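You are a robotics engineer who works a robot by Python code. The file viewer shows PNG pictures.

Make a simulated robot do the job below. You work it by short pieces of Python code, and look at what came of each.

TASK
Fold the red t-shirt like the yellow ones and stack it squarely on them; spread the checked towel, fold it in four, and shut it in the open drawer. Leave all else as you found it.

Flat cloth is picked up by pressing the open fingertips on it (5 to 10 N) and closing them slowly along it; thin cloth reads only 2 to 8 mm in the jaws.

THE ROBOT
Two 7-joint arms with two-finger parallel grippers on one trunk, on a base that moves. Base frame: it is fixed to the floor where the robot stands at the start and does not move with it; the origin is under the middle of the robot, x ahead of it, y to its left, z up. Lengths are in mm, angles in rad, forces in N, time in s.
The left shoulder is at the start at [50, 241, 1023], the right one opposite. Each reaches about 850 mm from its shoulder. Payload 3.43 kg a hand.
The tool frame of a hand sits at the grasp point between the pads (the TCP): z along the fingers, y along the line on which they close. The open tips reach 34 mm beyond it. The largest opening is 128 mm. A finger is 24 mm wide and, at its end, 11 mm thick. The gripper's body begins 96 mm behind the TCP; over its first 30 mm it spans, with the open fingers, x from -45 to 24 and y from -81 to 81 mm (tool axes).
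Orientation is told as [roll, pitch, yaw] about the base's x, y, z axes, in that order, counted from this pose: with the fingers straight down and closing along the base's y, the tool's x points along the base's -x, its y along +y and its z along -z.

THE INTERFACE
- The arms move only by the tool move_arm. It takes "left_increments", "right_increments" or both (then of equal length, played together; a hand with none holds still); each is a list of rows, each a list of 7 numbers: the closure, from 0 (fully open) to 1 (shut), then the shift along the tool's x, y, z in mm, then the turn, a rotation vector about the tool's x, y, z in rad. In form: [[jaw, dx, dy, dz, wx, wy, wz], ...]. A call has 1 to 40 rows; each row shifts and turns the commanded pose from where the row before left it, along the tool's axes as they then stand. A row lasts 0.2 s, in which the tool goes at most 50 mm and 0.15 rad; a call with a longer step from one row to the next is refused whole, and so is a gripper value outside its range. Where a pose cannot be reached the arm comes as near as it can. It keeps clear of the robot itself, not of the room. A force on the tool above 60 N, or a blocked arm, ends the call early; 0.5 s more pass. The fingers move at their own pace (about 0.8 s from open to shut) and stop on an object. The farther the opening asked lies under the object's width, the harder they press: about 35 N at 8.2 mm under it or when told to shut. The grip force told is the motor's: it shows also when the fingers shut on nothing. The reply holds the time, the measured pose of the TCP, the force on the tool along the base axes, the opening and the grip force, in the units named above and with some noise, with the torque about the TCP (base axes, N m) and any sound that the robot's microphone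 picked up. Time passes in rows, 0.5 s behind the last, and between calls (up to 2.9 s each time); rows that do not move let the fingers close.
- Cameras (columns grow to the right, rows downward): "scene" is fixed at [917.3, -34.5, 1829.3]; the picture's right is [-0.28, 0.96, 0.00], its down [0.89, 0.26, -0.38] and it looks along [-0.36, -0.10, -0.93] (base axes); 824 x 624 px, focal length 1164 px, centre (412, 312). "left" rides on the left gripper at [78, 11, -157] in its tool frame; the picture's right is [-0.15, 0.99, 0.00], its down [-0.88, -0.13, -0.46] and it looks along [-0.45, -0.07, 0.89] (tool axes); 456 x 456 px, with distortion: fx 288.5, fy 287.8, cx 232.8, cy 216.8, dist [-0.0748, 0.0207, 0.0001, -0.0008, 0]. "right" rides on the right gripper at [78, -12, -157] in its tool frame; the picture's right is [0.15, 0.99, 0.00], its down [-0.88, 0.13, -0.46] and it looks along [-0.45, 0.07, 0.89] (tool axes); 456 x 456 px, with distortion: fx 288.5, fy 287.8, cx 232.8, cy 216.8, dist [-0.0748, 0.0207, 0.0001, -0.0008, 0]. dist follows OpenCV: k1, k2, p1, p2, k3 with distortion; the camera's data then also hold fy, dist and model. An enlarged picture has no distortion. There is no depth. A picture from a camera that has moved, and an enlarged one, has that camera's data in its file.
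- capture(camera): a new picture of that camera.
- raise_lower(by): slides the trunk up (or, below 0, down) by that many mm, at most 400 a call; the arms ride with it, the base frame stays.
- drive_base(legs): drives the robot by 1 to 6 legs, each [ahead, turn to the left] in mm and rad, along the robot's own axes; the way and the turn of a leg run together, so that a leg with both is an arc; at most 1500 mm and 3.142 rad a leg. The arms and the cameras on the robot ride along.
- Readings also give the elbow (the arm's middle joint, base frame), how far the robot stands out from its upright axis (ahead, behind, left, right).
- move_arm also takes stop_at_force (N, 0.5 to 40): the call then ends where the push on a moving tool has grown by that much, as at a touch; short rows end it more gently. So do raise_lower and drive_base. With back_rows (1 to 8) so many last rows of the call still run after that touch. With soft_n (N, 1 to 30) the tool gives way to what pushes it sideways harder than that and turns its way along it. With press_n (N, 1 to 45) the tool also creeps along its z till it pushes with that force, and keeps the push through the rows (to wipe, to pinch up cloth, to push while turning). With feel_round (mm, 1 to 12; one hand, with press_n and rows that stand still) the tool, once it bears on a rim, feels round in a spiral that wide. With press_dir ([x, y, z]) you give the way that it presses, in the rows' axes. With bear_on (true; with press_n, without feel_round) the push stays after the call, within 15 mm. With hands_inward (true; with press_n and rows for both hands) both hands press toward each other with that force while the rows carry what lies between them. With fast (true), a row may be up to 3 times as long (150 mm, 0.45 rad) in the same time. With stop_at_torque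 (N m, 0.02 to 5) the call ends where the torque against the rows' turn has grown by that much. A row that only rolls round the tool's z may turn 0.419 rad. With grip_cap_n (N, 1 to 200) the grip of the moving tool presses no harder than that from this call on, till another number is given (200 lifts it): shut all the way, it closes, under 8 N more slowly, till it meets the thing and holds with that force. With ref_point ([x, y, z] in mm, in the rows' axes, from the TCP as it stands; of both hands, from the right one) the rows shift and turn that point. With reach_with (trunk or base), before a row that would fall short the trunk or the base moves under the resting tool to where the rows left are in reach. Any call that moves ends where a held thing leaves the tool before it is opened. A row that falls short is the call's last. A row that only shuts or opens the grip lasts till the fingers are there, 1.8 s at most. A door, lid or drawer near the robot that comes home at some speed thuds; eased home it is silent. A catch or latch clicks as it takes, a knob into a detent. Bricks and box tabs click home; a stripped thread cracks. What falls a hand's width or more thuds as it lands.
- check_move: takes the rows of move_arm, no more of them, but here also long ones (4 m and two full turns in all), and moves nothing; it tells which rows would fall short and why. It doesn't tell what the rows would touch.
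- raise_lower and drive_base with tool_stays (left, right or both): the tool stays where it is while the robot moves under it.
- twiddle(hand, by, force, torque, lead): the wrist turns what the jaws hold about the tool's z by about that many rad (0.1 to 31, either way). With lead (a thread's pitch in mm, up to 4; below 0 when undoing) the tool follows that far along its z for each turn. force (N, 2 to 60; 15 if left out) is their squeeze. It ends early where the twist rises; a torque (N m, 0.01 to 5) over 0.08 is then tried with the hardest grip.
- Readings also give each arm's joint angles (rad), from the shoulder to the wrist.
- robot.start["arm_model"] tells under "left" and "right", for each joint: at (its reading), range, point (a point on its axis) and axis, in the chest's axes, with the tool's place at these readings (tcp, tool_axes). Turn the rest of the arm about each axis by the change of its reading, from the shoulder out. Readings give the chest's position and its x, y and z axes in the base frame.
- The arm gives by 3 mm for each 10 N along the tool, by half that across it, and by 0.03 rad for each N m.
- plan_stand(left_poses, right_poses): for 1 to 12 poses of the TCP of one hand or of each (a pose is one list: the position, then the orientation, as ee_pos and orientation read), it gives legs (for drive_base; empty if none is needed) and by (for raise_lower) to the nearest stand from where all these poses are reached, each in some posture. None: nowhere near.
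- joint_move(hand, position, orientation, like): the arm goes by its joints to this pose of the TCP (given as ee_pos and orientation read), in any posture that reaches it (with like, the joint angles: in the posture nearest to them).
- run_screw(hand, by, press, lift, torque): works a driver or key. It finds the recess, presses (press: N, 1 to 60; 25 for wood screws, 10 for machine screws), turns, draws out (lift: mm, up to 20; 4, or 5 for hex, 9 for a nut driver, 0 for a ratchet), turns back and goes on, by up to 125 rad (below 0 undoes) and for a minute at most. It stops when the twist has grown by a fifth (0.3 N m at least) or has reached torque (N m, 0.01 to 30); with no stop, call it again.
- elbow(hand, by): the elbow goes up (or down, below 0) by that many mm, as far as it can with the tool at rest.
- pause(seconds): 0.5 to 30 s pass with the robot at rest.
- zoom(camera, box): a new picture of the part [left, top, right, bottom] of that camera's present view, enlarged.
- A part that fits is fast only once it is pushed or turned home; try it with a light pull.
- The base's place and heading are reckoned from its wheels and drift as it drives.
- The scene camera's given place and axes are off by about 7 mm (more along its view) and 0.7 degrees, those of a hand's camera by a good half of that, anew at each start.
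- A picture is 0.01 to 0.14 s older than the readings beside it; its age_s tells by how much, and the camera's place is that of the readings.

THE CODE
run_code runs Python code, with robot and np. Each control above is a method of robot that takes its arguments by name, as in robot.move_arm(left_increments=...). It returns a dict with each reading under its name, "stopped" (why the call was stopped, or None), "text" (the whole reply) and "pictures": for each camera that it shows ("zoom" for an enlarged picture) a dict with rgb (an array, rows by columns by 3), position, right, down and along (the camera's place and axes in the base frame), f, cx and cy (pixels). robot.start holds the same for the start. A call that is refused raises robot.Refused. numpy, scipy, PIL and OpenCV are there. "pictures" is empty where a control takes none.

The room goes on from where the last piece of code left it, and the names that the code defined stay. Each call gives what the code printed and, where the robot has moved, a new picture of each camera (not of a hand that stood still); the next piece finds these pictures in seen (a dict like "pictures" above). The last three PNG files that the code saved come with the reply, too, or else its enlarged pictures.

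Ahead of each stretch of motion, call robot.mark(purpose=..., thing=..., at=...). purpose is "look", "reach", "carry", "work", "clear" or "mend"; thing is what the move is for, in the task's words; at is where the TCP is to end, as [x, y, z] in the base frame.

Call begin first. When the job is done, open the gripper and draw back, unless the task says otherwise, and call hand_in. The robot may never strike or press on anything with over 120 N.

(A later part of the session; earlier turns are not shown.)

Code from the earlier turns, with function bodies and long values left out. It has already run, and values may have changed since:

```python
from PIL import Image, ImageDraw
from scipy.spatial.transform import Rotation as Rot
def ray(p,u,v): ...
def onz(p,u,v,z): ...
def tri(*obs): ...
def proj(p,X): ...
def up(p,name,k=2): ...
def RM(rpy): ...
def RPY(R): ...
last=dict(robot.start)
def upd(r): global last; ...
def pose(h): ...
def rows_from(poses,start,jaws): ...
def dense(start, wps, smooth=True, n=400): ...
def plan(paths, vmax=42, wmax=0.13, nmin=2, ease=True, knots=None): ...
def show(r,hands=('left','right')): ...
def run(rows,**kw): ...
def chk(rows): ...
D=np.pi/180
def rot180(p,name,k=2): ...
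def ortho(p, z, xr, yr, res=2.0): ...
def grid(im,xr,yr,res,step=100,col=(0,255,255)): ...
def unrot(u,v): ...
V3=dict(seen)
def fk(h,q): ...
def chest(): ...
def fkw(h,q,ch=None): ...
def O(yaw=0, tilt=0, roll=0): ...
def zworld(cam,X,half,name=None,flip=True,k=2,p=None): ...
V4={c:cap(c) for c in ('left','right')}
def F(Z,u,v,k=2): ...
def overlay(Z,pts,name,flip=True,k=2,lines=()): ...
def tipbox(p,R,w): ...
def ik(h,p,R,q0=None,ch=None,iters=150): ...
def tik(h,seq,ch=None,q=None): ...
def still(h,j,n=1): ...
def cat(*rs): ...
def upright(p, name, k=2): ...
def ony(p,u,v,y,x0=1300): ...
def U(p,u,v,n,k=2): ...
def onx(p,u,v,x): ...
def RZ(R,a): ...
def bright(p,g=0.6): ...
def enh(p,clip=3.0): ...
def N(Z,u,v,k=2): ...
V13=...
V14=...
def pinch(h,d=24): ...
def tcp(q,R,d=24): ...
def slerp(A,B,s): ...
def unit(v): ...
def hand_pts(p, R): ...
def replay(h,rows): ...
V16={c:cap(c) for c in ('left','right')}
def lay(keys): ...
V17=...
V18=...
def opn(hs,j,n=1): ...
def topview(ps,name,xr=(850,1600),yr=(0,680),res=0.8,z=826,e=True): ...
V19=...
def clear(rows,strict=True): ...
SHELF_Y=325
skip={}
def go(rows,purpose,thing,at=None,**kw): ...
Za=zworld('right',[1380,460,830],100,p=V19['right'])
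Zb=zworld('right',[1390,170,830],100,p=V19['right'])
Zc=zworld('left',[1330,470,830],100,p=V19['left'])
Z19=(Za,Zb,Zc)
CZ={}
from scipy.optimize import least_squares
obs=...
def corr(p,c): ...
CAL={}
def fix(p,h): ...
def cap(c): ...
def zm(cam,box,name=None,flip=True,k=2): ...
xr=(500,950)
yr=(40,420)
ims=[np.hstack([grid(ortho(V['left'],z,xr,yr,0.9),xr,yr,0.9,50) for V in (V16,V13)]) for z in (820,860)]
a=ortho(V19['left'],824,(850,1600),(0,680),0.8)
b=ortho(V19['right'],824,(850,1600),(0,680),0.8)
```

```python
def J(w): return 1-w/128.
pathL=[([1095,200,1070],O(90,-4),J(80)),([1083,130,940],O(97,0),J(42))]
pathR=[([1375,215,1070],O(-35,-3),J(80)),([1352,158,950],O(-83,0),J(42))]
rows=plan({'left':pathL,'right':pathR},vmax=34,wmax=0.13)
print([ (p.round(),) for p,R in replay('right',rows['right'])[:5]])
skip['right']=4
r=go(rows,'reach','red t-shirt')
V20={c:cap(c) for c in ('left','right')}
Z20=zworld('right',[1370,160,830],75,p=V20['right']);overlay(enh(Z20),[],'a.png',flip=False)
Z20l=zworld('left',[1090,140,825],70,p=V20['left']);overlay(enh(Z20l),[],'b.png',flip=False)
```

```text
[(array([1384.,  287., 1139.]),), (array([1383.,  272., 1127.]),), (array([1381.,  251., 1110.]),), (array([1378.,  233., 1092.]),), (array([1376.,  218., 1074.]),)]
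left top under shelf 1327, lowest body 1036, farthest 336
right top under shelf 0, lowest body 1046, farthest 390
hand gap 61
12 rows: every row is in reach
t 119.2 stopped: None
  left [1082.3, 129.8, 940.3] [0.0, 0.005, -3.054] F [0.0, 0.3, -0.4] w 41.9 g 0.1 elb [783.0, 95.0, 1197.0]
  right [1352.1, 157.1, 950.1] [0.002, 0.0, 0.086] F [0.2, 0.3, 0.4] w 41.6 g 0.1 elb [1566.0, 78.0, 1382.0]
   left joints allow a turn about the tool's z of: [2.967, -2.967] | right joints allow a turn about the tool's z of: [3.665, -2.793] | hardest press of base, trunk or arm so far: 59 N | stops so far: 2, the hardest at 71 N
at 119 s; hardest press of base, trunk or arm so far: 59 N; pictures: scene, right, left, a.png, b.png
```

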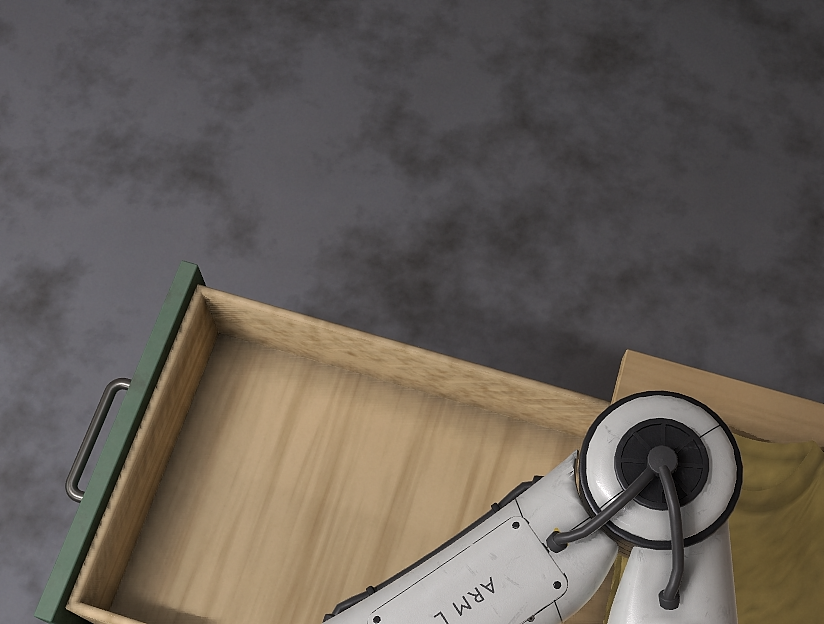

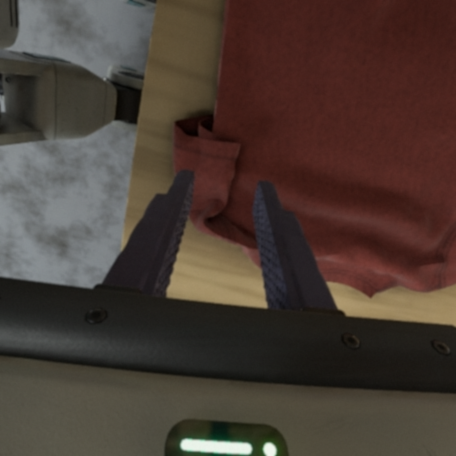

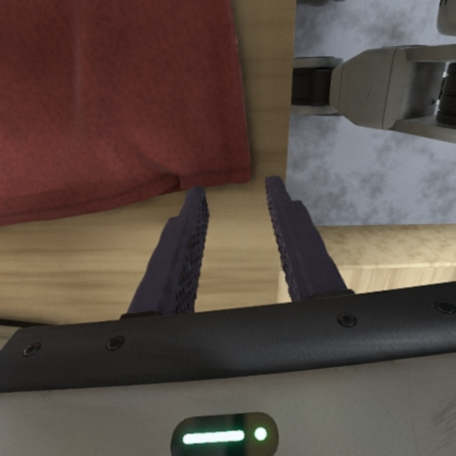

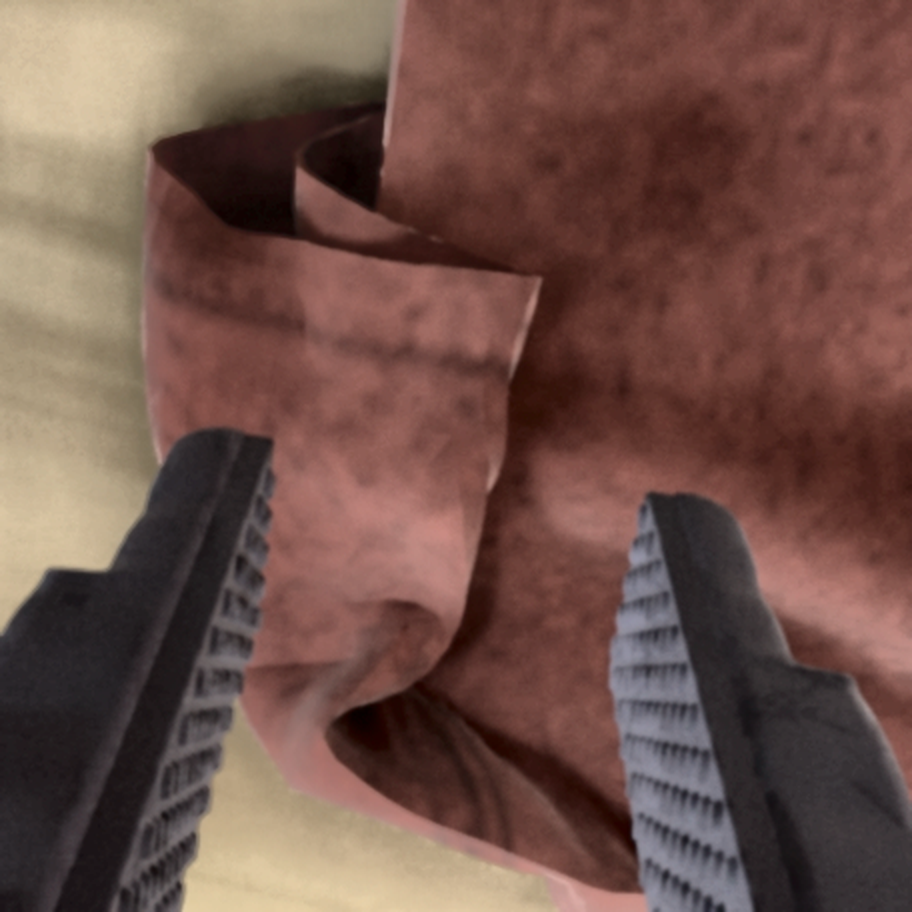

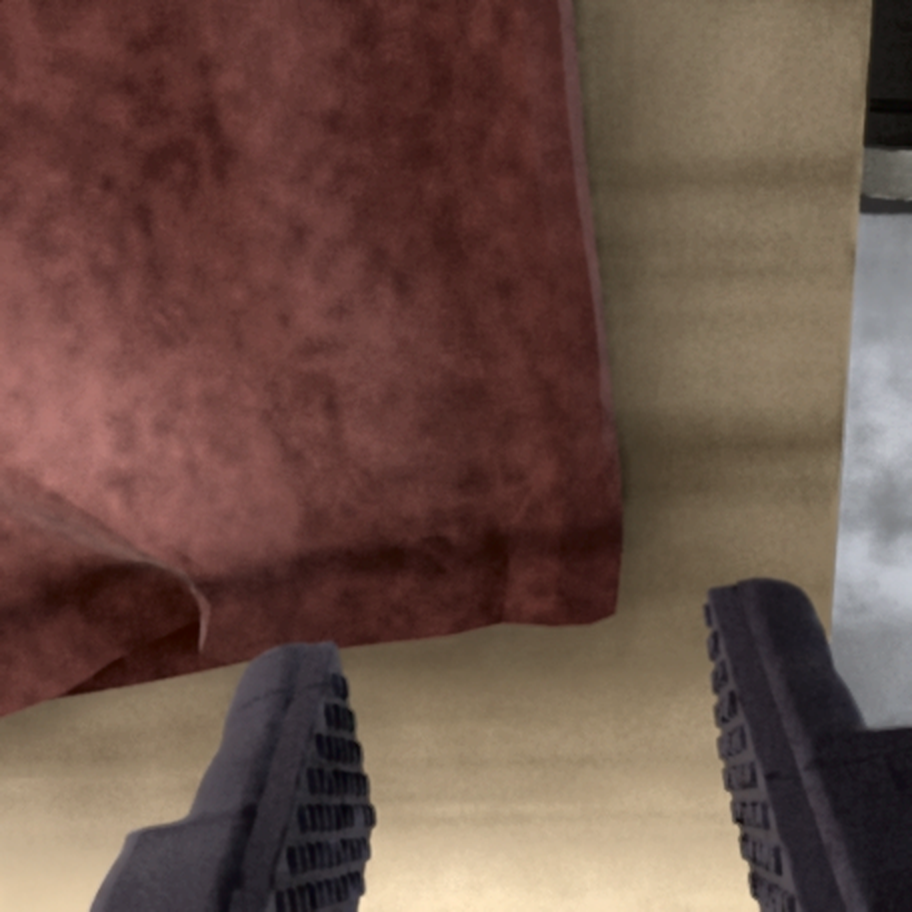

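```python
Z19=(fix(Z19[0],'right'),fix(Z19[1],'right'),fix(Z19[2],'left'))
print('cuff top corner',tri(N(Z20,542,277),F(Z19[1],228,455)))
print('stitch at edge',tri(N(Z20,512,365),F(Z19[1],285,467)))
print('cuff outer',tri(N(Z20,150,148),F(Z19[1],192,752)))
print('cuff inner fold',tri(N(Z20,297,153),F(Z19[1],184,641)))
print('edge far end',tri(N(Z20,455,625),F(Z19[1],505,487)))
for z in (822,828): print('hem corner',onz(*N(Z20l,615,612),z),onz(*N(Z20l,620,450),z),onz(*N(Z20l,572,0),z),'body edge',onz(*N(Z20,398,0),z),onz(*N(Z20,383,180),z))
print('table edge',onz(*N(Z20l,832,620),820),onz(*N(Z20l,870,0),820))
def tb(x,y,z,R,w): return tipbox(np.array([x,y,z])-34*R[:,2],R,w)
overlay(enh(Z20),[],'a.png',flip=False,lines=tb(1352,156,832,O(-83),42))
overlay(enh(Z20l),[],'b.png',flip=False,lines=tb(1084,128,822,O(97),42))
```

```text
cuff top corner (array([1333.9,  166. ,  838.4]), [0.9, 0.9])
stitch at edge (array([1347.5,  164.9,  840.9]), [1.3, 1.3])
cuff outer (array([1331.7,  102.8,  822.8]), [1.4, 1.4])
cuff inner fold (array([1327. ,  125. ,  824.3]), [0.8, 0.8])
edge far end (array([1396.3,  165.8,  834.6]), [0.4, 0.4])
hem corner [1063.   116.8  822. ] [1090.   115.1  822. ] [1154.7  119.7  822. ] body edge [1302.2  135.1  822. ] [1328.8  138.2  822. ]
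hem corner [1065.2  117.   828. ] [1091.6  115.3  828. ] [1154.9  119.9  828. ] body edge [1301.7  135.3  828. ] [1327.7  138.4  828. ]
table edge [1058.7   80.6  820. ] [1152.1   77.3  820. ]
at 119 s; hardest press of base, trunk or arm so far: 59 N; pictures: a.png, b.png
```

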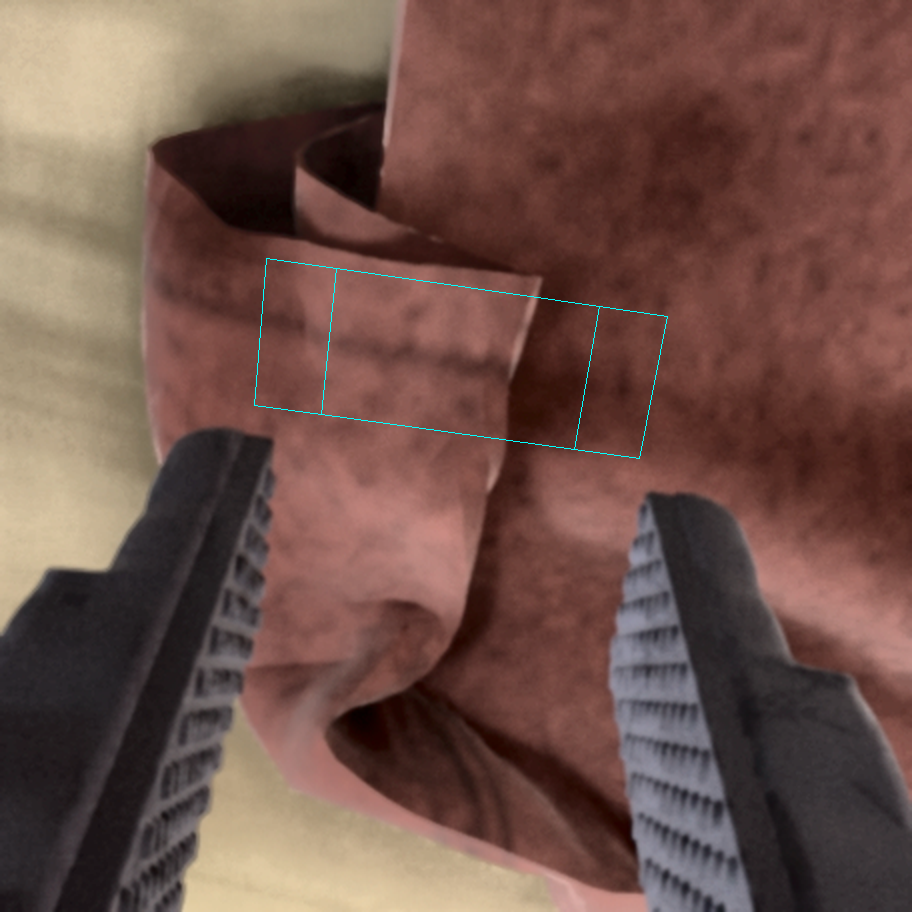

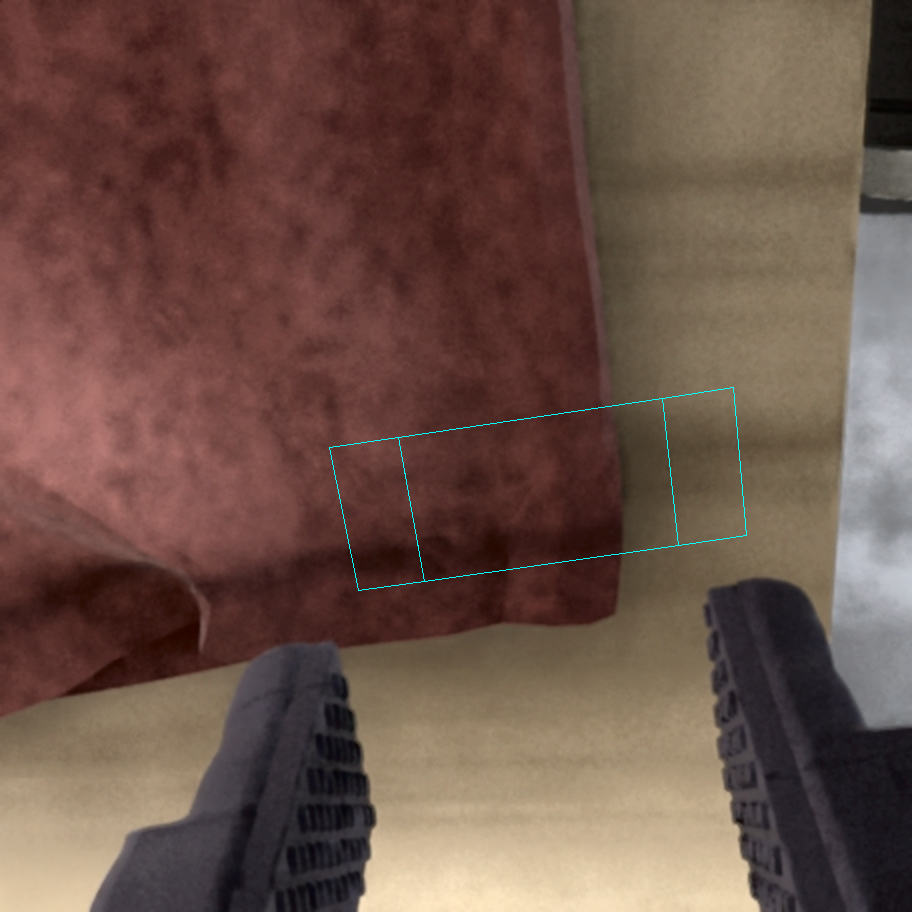

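```python
def tip(x,y,z,R): return np.array([x,y,z],float)-34*R[:,2]
RLg=O(97,0,-2);RRg=O(-83,0,4)
rows=plan({'left':[(tip(1083,127,826,RLg),RLg,J(42))],'right':[(tip(1353,153,829,RRg),RRg,J(42))]},vmax=22)
r=go(rows,'reach','red t-shirt')
def close_rows(h,w0,n=8,keep=0):
    # keep=+1/-1: the finger on the tool's +y/-y side stays where it is
    ws=np.linspace(w0,0,n+1);ws[-1]=0
    return {h:[[J(w0),0,0,0,0,0,0]]*2+[[J(ws[i+1]),0,keep*(ws[i]-ws[i+1])/2*0.85,0,0,0,0] for i in range(n)]+[[1,0,0,0,0,0,0]]*2}
print(pose('left')[1][:,1])
r=run(close_rows('left',42,7,keep=-1),press_n=7,grip_cap_n=35)
rr=close_rows('right',42,6);rr['right']=rr['right'][2:]
r=run(rr,grip_cap_n=35)
V21={c:cap(c) for c in ('left','right')}
Z=zworld('right',pinch('right'),55,p=V21['right']);overlay(enh(Z),[],'a.png',flip=False)
Z=zworld('left',pinch('left'),55,p=V21['left']);overlay(enh(Z),[],'b.png',flip=False)
```

```text
left top under shelf 0, lowest body 953, farthest 209
right top under shelf 0, lowest body 953, farthest 247
hand gap 61
5 rows: every row is in reach
t 120.8 stopped: None
  left [1083.4, 126.4, 859.9] [-0.031, -0.005, -3.054] F [-0.3, 0.1, -0.4] w 41.9 g 0.0 elb [792.0, 109.0, 1162.0]
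  right [1352.9, 150.5, 862.9] [0.07, 0.0, 0.087] F [0.3, 1.6, 1.3] w 41.6 g 0.0 elb [1550.0, 132.0, 1326.0]
   left joints allow a turn about the tool's z of: [3.142, -2.967] | right joints allow a turn about the tool's z of: [2.967, -2.967] | hardest press of base, trunk or arm so far: 59 N | stops so far: 2, the hardest at 71 N
[ 0.1 -1.  -0. ]
t 123.3 stopped: None
  left [1082.1, 143.1, 856.1] [-0.038, -0.002, -3.06] F [0.3, -3.5, 5.4] w 2.9 g 30.2 elb [792.0, 108.0, 1160.0]
   left joints allow a turn about the tool's z of: [3.142, -2.967] | hardest press of base, trunk or arm so far: 59 N | stops so far: 2, the hardest at 71 N
t 131.6 stopped: None
  right [1353.5, 151.5, 862.8] [0.068, 0.0, 0.087] F [0.0, 1.5, 2.2] w 7.0 g 3.5 elb [1552.0, 132.0, 1326.0]
   right joints allow a turn about the tool's z of: [2.967, -2.967] | hardest press of base, trunk or arm so far: 59 N | stops so far: 2, the hardest at 71 N
at 132 s; hardest press of base, trunk or arm so far: 59 N; pictures: scene, right, left, a.png, b.png
```

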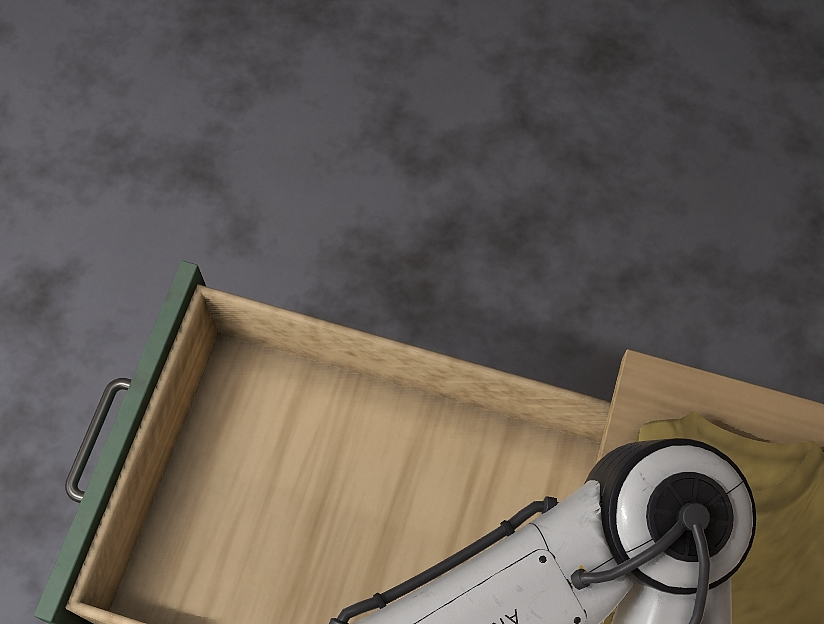

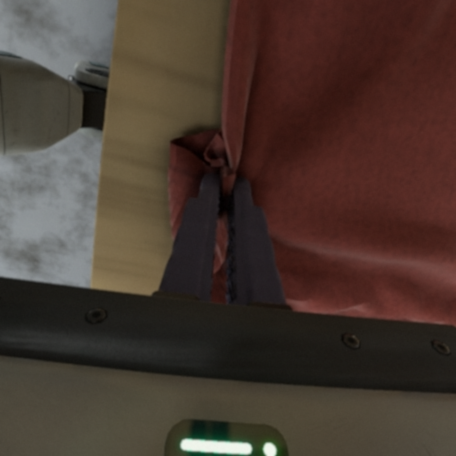

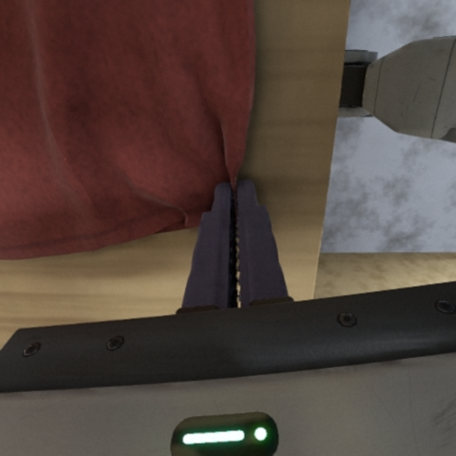

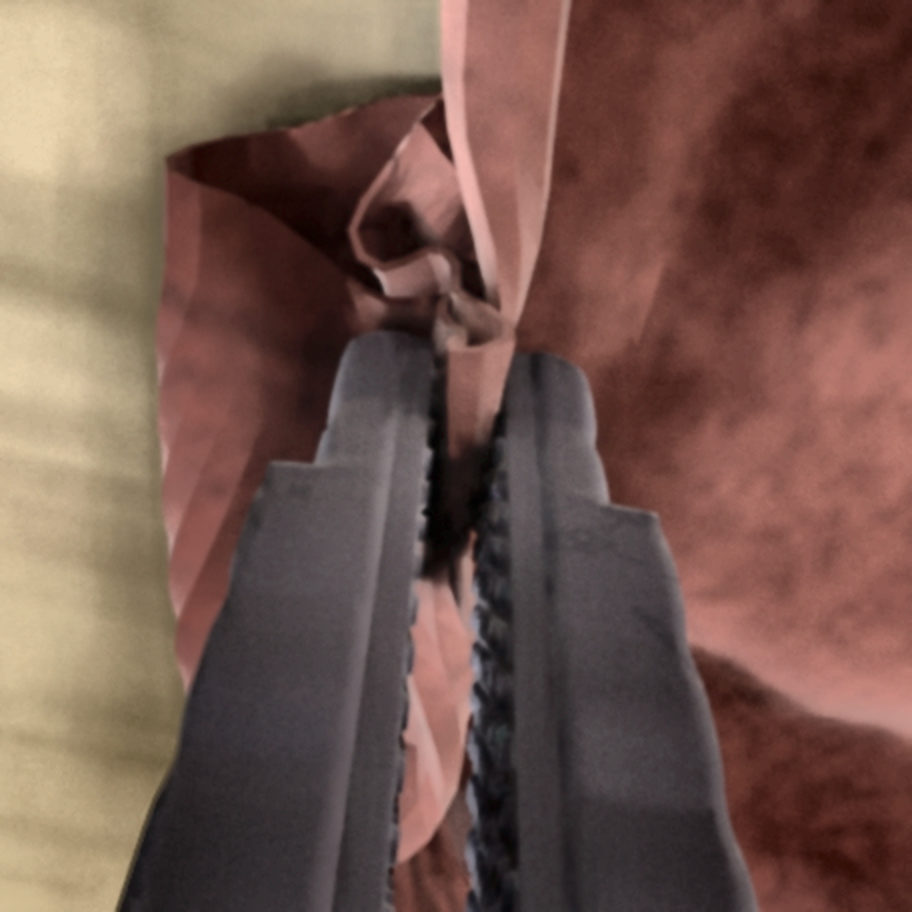

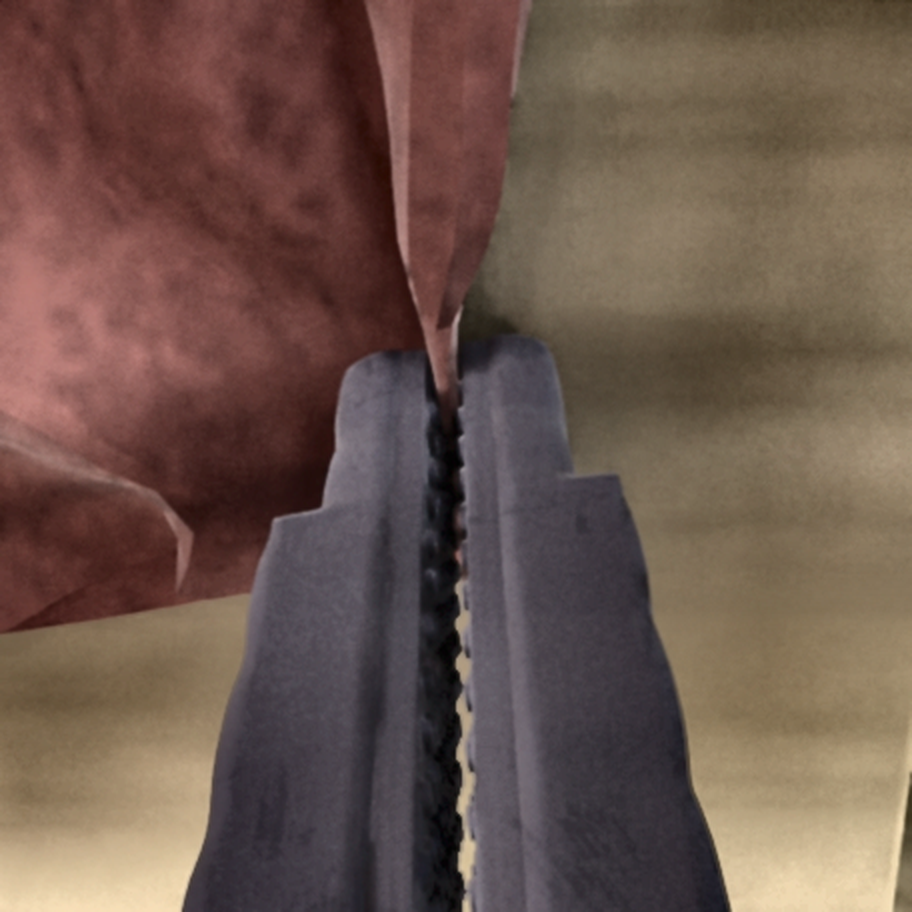

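```python
robot.mark(purpose='mend',thing='red t-shirt',at=[1353,151,872])
r=run({'right':[[J(20),0,0,0,0,0,0],[J(20),0,0,-9,0,0,0]]})
V22={c:cap(c) for c in ('right',)}
Z22=zworld('right',pinch('right'),55,p=V22['right']);overlay(enh(Z22),[],'a.png',flip=False)
```

```text
t 132.9 stopped: None
  right [1353.8, 150.6, 871.6] [0.07, 0.002, 0.089] F [0.0, 1.3, 0.0] w 20.0 g 0.1 elb [1562.0, 130.0, 1325.0]
   right joints allow a turn about the tool's z of: [3.142, -2.967] | hardest press of base, trunk or arm so far: 59 N | stops so far: 2, the hardest at 71 N
at 133 s; hardest press of base, trunk or arm so far: 59 N; pictures: scene, right, a.png
```

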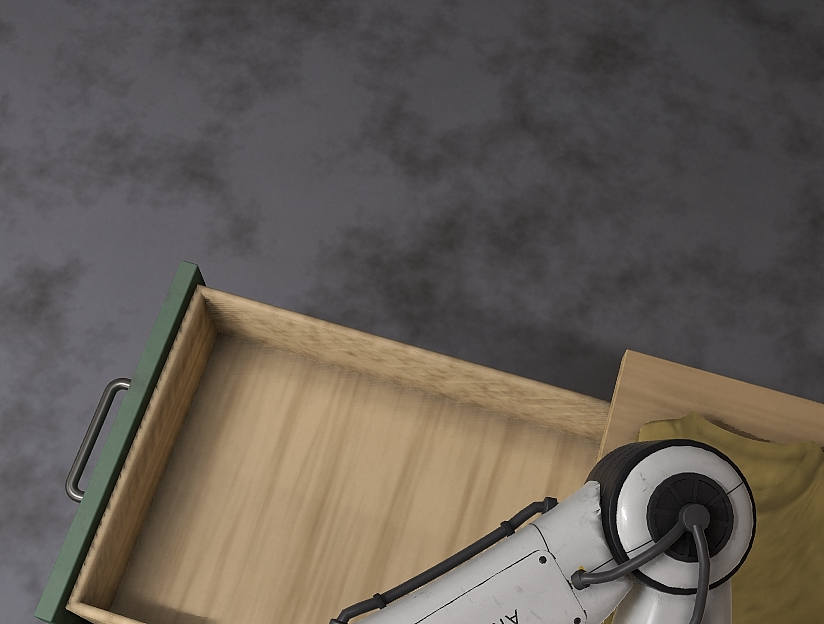

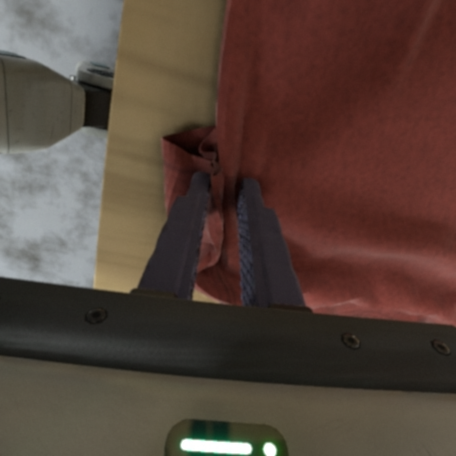

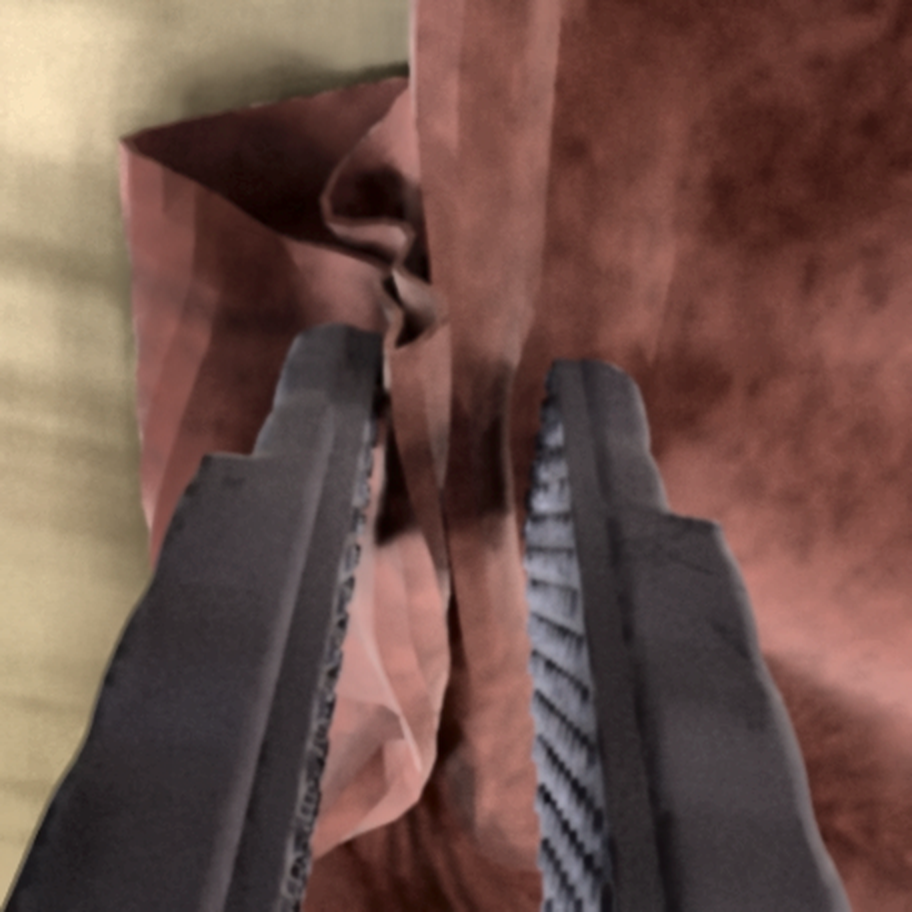

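```python
r=run({'right':[[J(13),0,-2.5,0,0,0,0],[J(6),0,-2,0,0,0,0],[1,0,-1,0,0,0,0],[1,0,0,0,0,0,0]]},grip_cap_n=30)
V22={c:cap(c) for c in ('right',)}
Z22=zworld('right',pinch('right'),55,p=V22['right']);overlay(enh(Z22),[],'a.png',flip=False)
```

```text
t 134.3 stopped: None
  right [1353.7, 146.3, 871.4] [0.07, 0.002, 0.089] F [-0.6, 1.2, 0.2] w 3.9 g 32.9 elb [1578.0, 137.0, 1309.0]
   right joints allow a turn about the tool's z of: [3.142, -2.967] | hardest press of base, trunk or arm so far: 59 N | stops so far: 2, the hardest at 71 N
at 135 s; hardest press of base, trunk or arm so far: 59 N; pictures: scene, right, a.png
```

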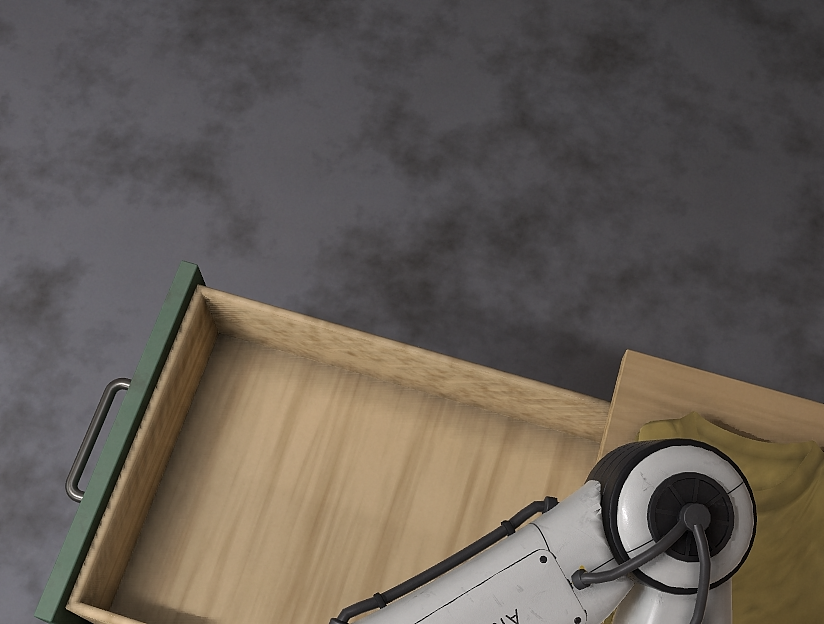

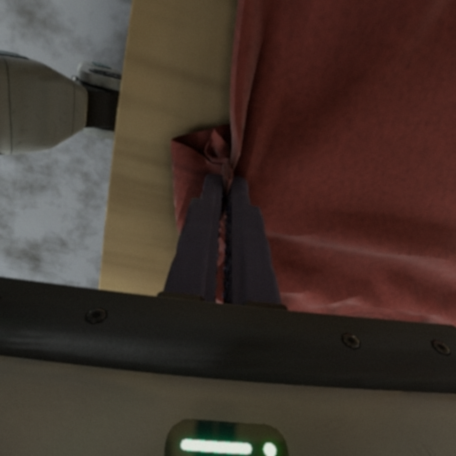

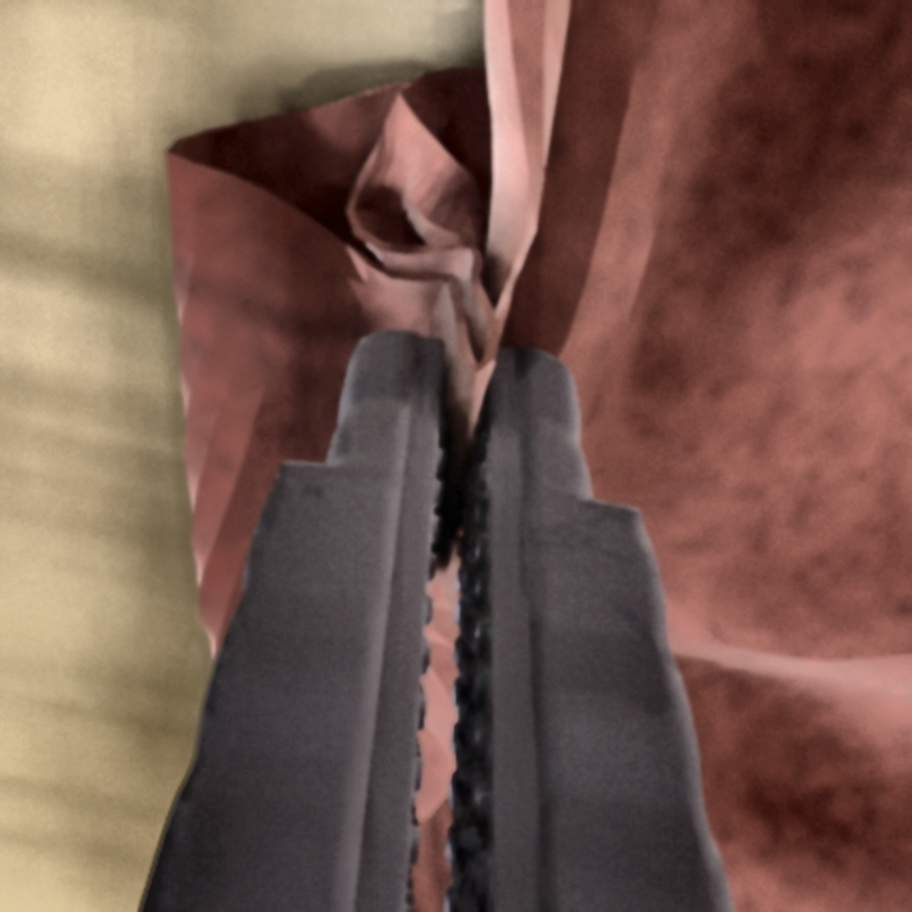

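```python
def tips(h): p,R=pose(h);return p+34*R[:,2]
print(tips('left'),tips('right'))
a=O(97,0,6);b=O(-83,0,0)
rows=plan({'left':[(tip(1081,152,848,a),a,1)],'right':[(tip(1354,155,885,b),b,1)]},vmax=14)
r=go(rows,'work','red t-shirt')
V23={c:cap(c) for c in ('left','right')}
Z=zworld('right',pinch('right')-[10,0,20],80,p=V23['right']);overlay(enh(Z),[],'a.png',flip=False)
Z=zworld('left',pinch('left')+[10,0,-20],80,p=V23['left']);overlay(enh(Z),[],'b.png',flip=False)
```

```text
[1082.   144.9  822.1] [1353.4  148.7  837.5]
left top under shelf 0, lowest body 953, farthest 252
right top under shelf 0, lowest body 967, farthest 247
hand gap 69
5 rows: every row is in reach
t 136.3 stopped: None
  left [1080.1, 155.5, 879.7] [0.099, -0.004, -3.054] F [0.0, -1.8, -0.7] w 2.6 g 30.0 elb [792.0, 108.0, 1170.0]
  right [1354.2, 154.0, 918.7] [0.002, -0.002, 0.089] F [0.0, 0.6, -1.2] w 3.9 g 31.4 elb [1603.0, 121.0, 1319.0]
   left joints allow a turn about the tool's z of: [2.793, -3.142] | right joints allow a turn about the tool's z of: [3.665, -2.967] | hardest press of base, trunk or arm so far: 59 N | stops so far: 2, the hardest at 71 N
at 136 s; hardest press of base, trunk or arm so far: 59 N; pictures: scene, right, left, a.png, b.png
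```

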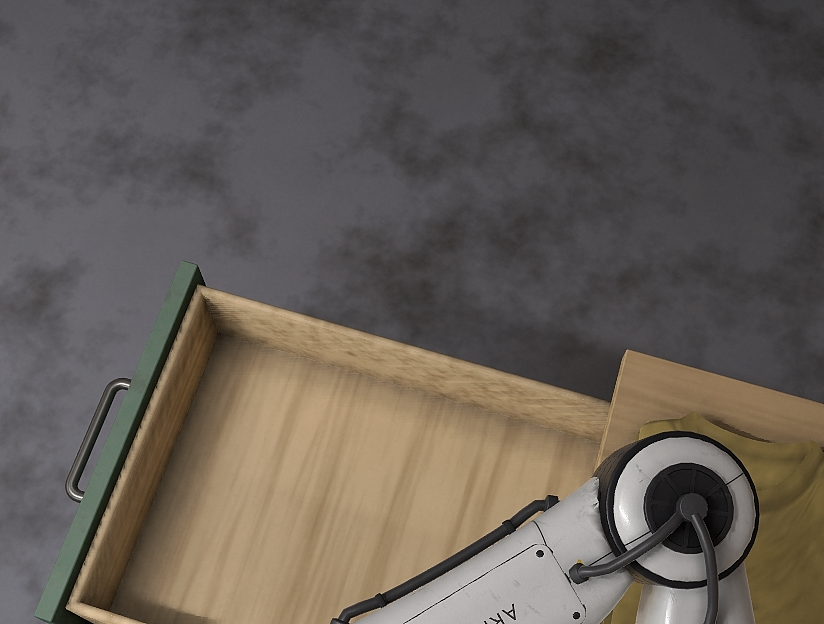

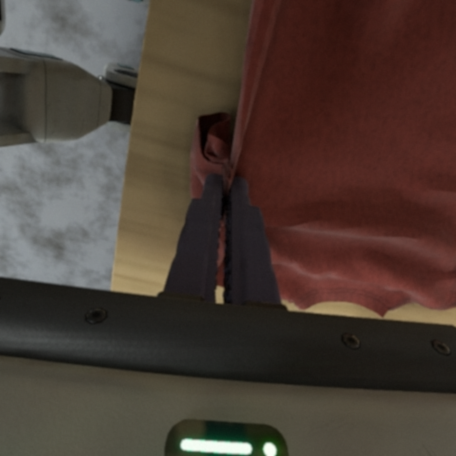

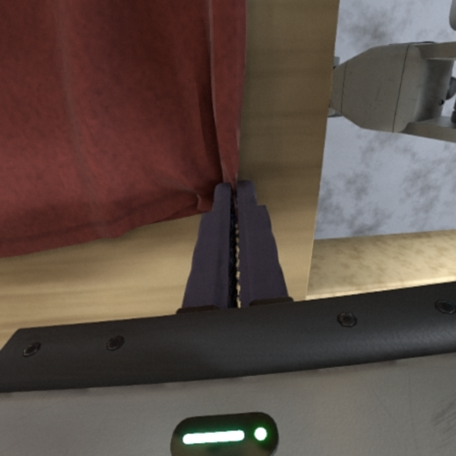

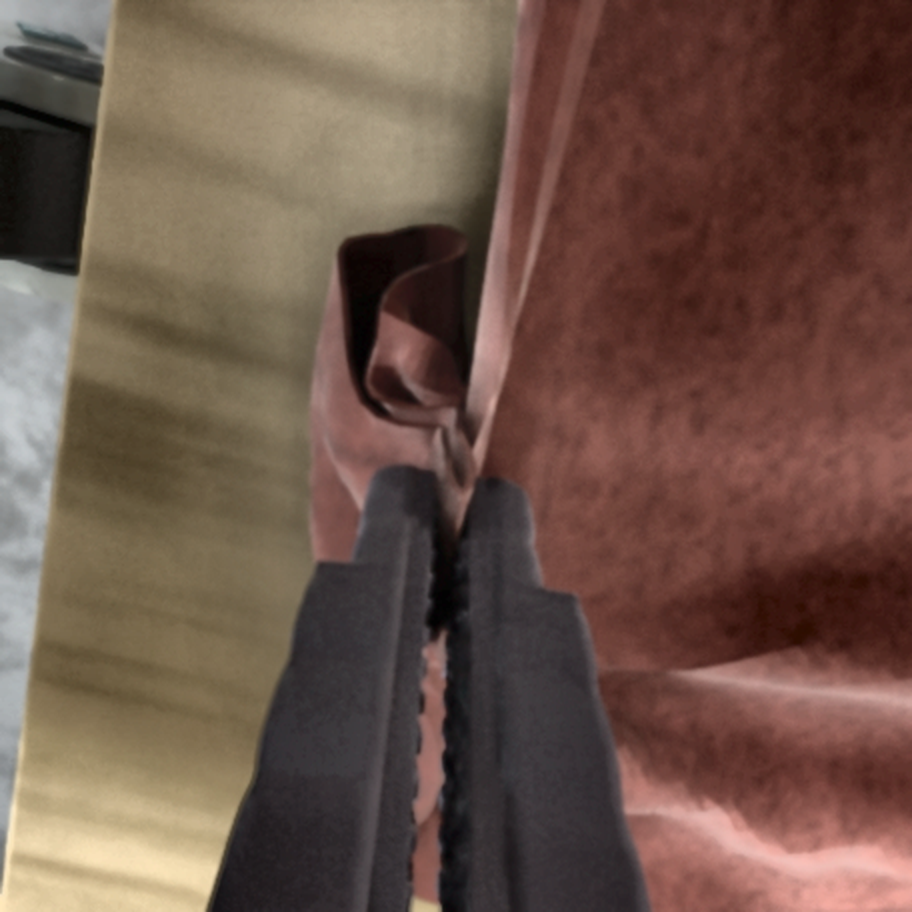

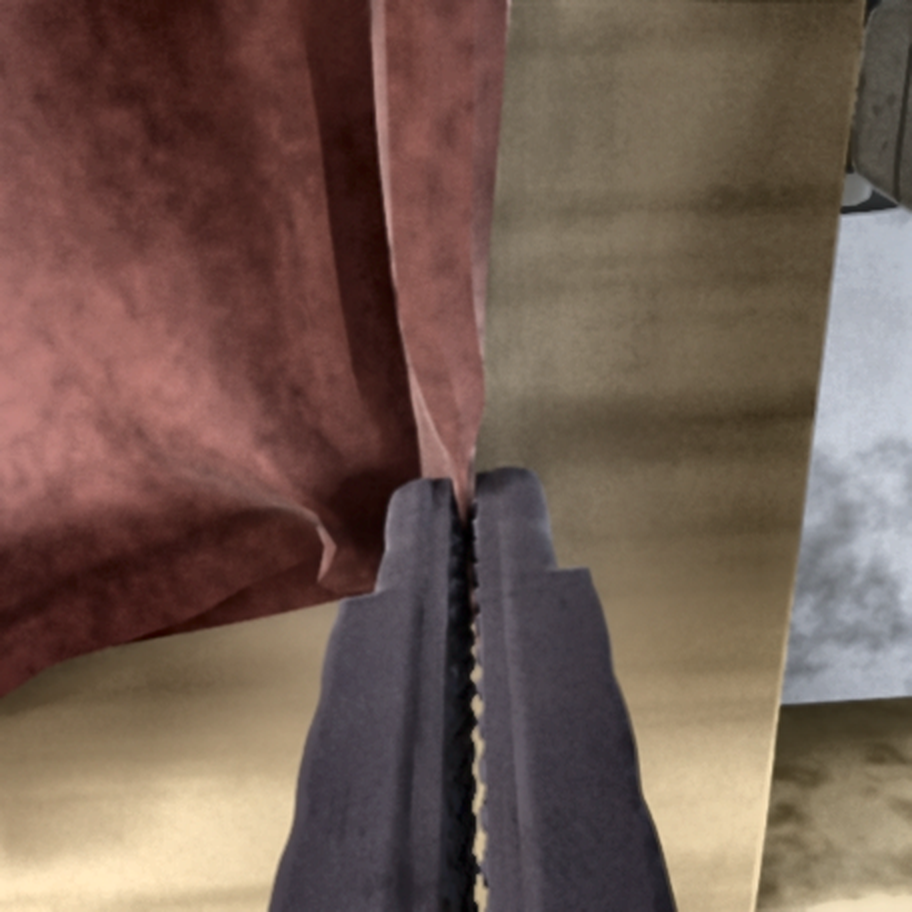

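```python
pL=[];pR=[]
for (xl,yl,zl,rl),(xr_,yr_,zr,rr) in [((1079,185,862,16),(1350,205,884,-10)),((1076,218,853,28),(1346,250,868,-20)),((1075,236,834,35),(1343,272,841,-27))]:
    a=O(97,0,rl);b=O(-83,0,rr);pL.append((tip(xl,yl,zl,a),a,1));pR.append((tip(xr_,yr_,zr,b),b,1))
rows=plan({'left':pL,'right':pR},vmax=16,wmax=0.08)
r=go(rows,'work','red t-shirt')
V24={c:cap(c) for c in ('left','right')}
up(enh(V24['left'],2),'l.png');up(enh(V24['right'],2),'r.png')
topview([V24['left'],V24['right']],'o.png',xr=(950,1550),yr=(60,400),res=0.7)
```

```text
left top under shelf 1156, lowest body 892, farthest 457
right top under shelf 1202, lowest body 918, farthest 468
hand gap 63
11 rows: every row is in reach
t 139.1 stopped: None
  left [1073.0, 255.1, 860.9] [0.613, 0.002, -3.049] F [-0.1, -1.4, 1.3] w 2.6 g 30.0 elb [872.0, 168.0, 1131.0]
  right [1341.7, 287.5, 870.9] [-0.47, 0.0, 0.084] F [0.1, -1.5, 0.5] w 3.9 g 32.1 elb [1524.0, 188.0, 1189.0]
   left joints allow a turn about the tool's z of: [2.269, -4.014] | right joints allow a turn about the tool's z of: [4.014, -2.094] | hardest press of base, trunk or arm so far: 59 N | stops so far: 2, the hardest at 71 N
at 139 s; hardest press of base, trunk or arm so far: 59 N; pictures: scene, right, left, l.png, r.png, o.png
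```

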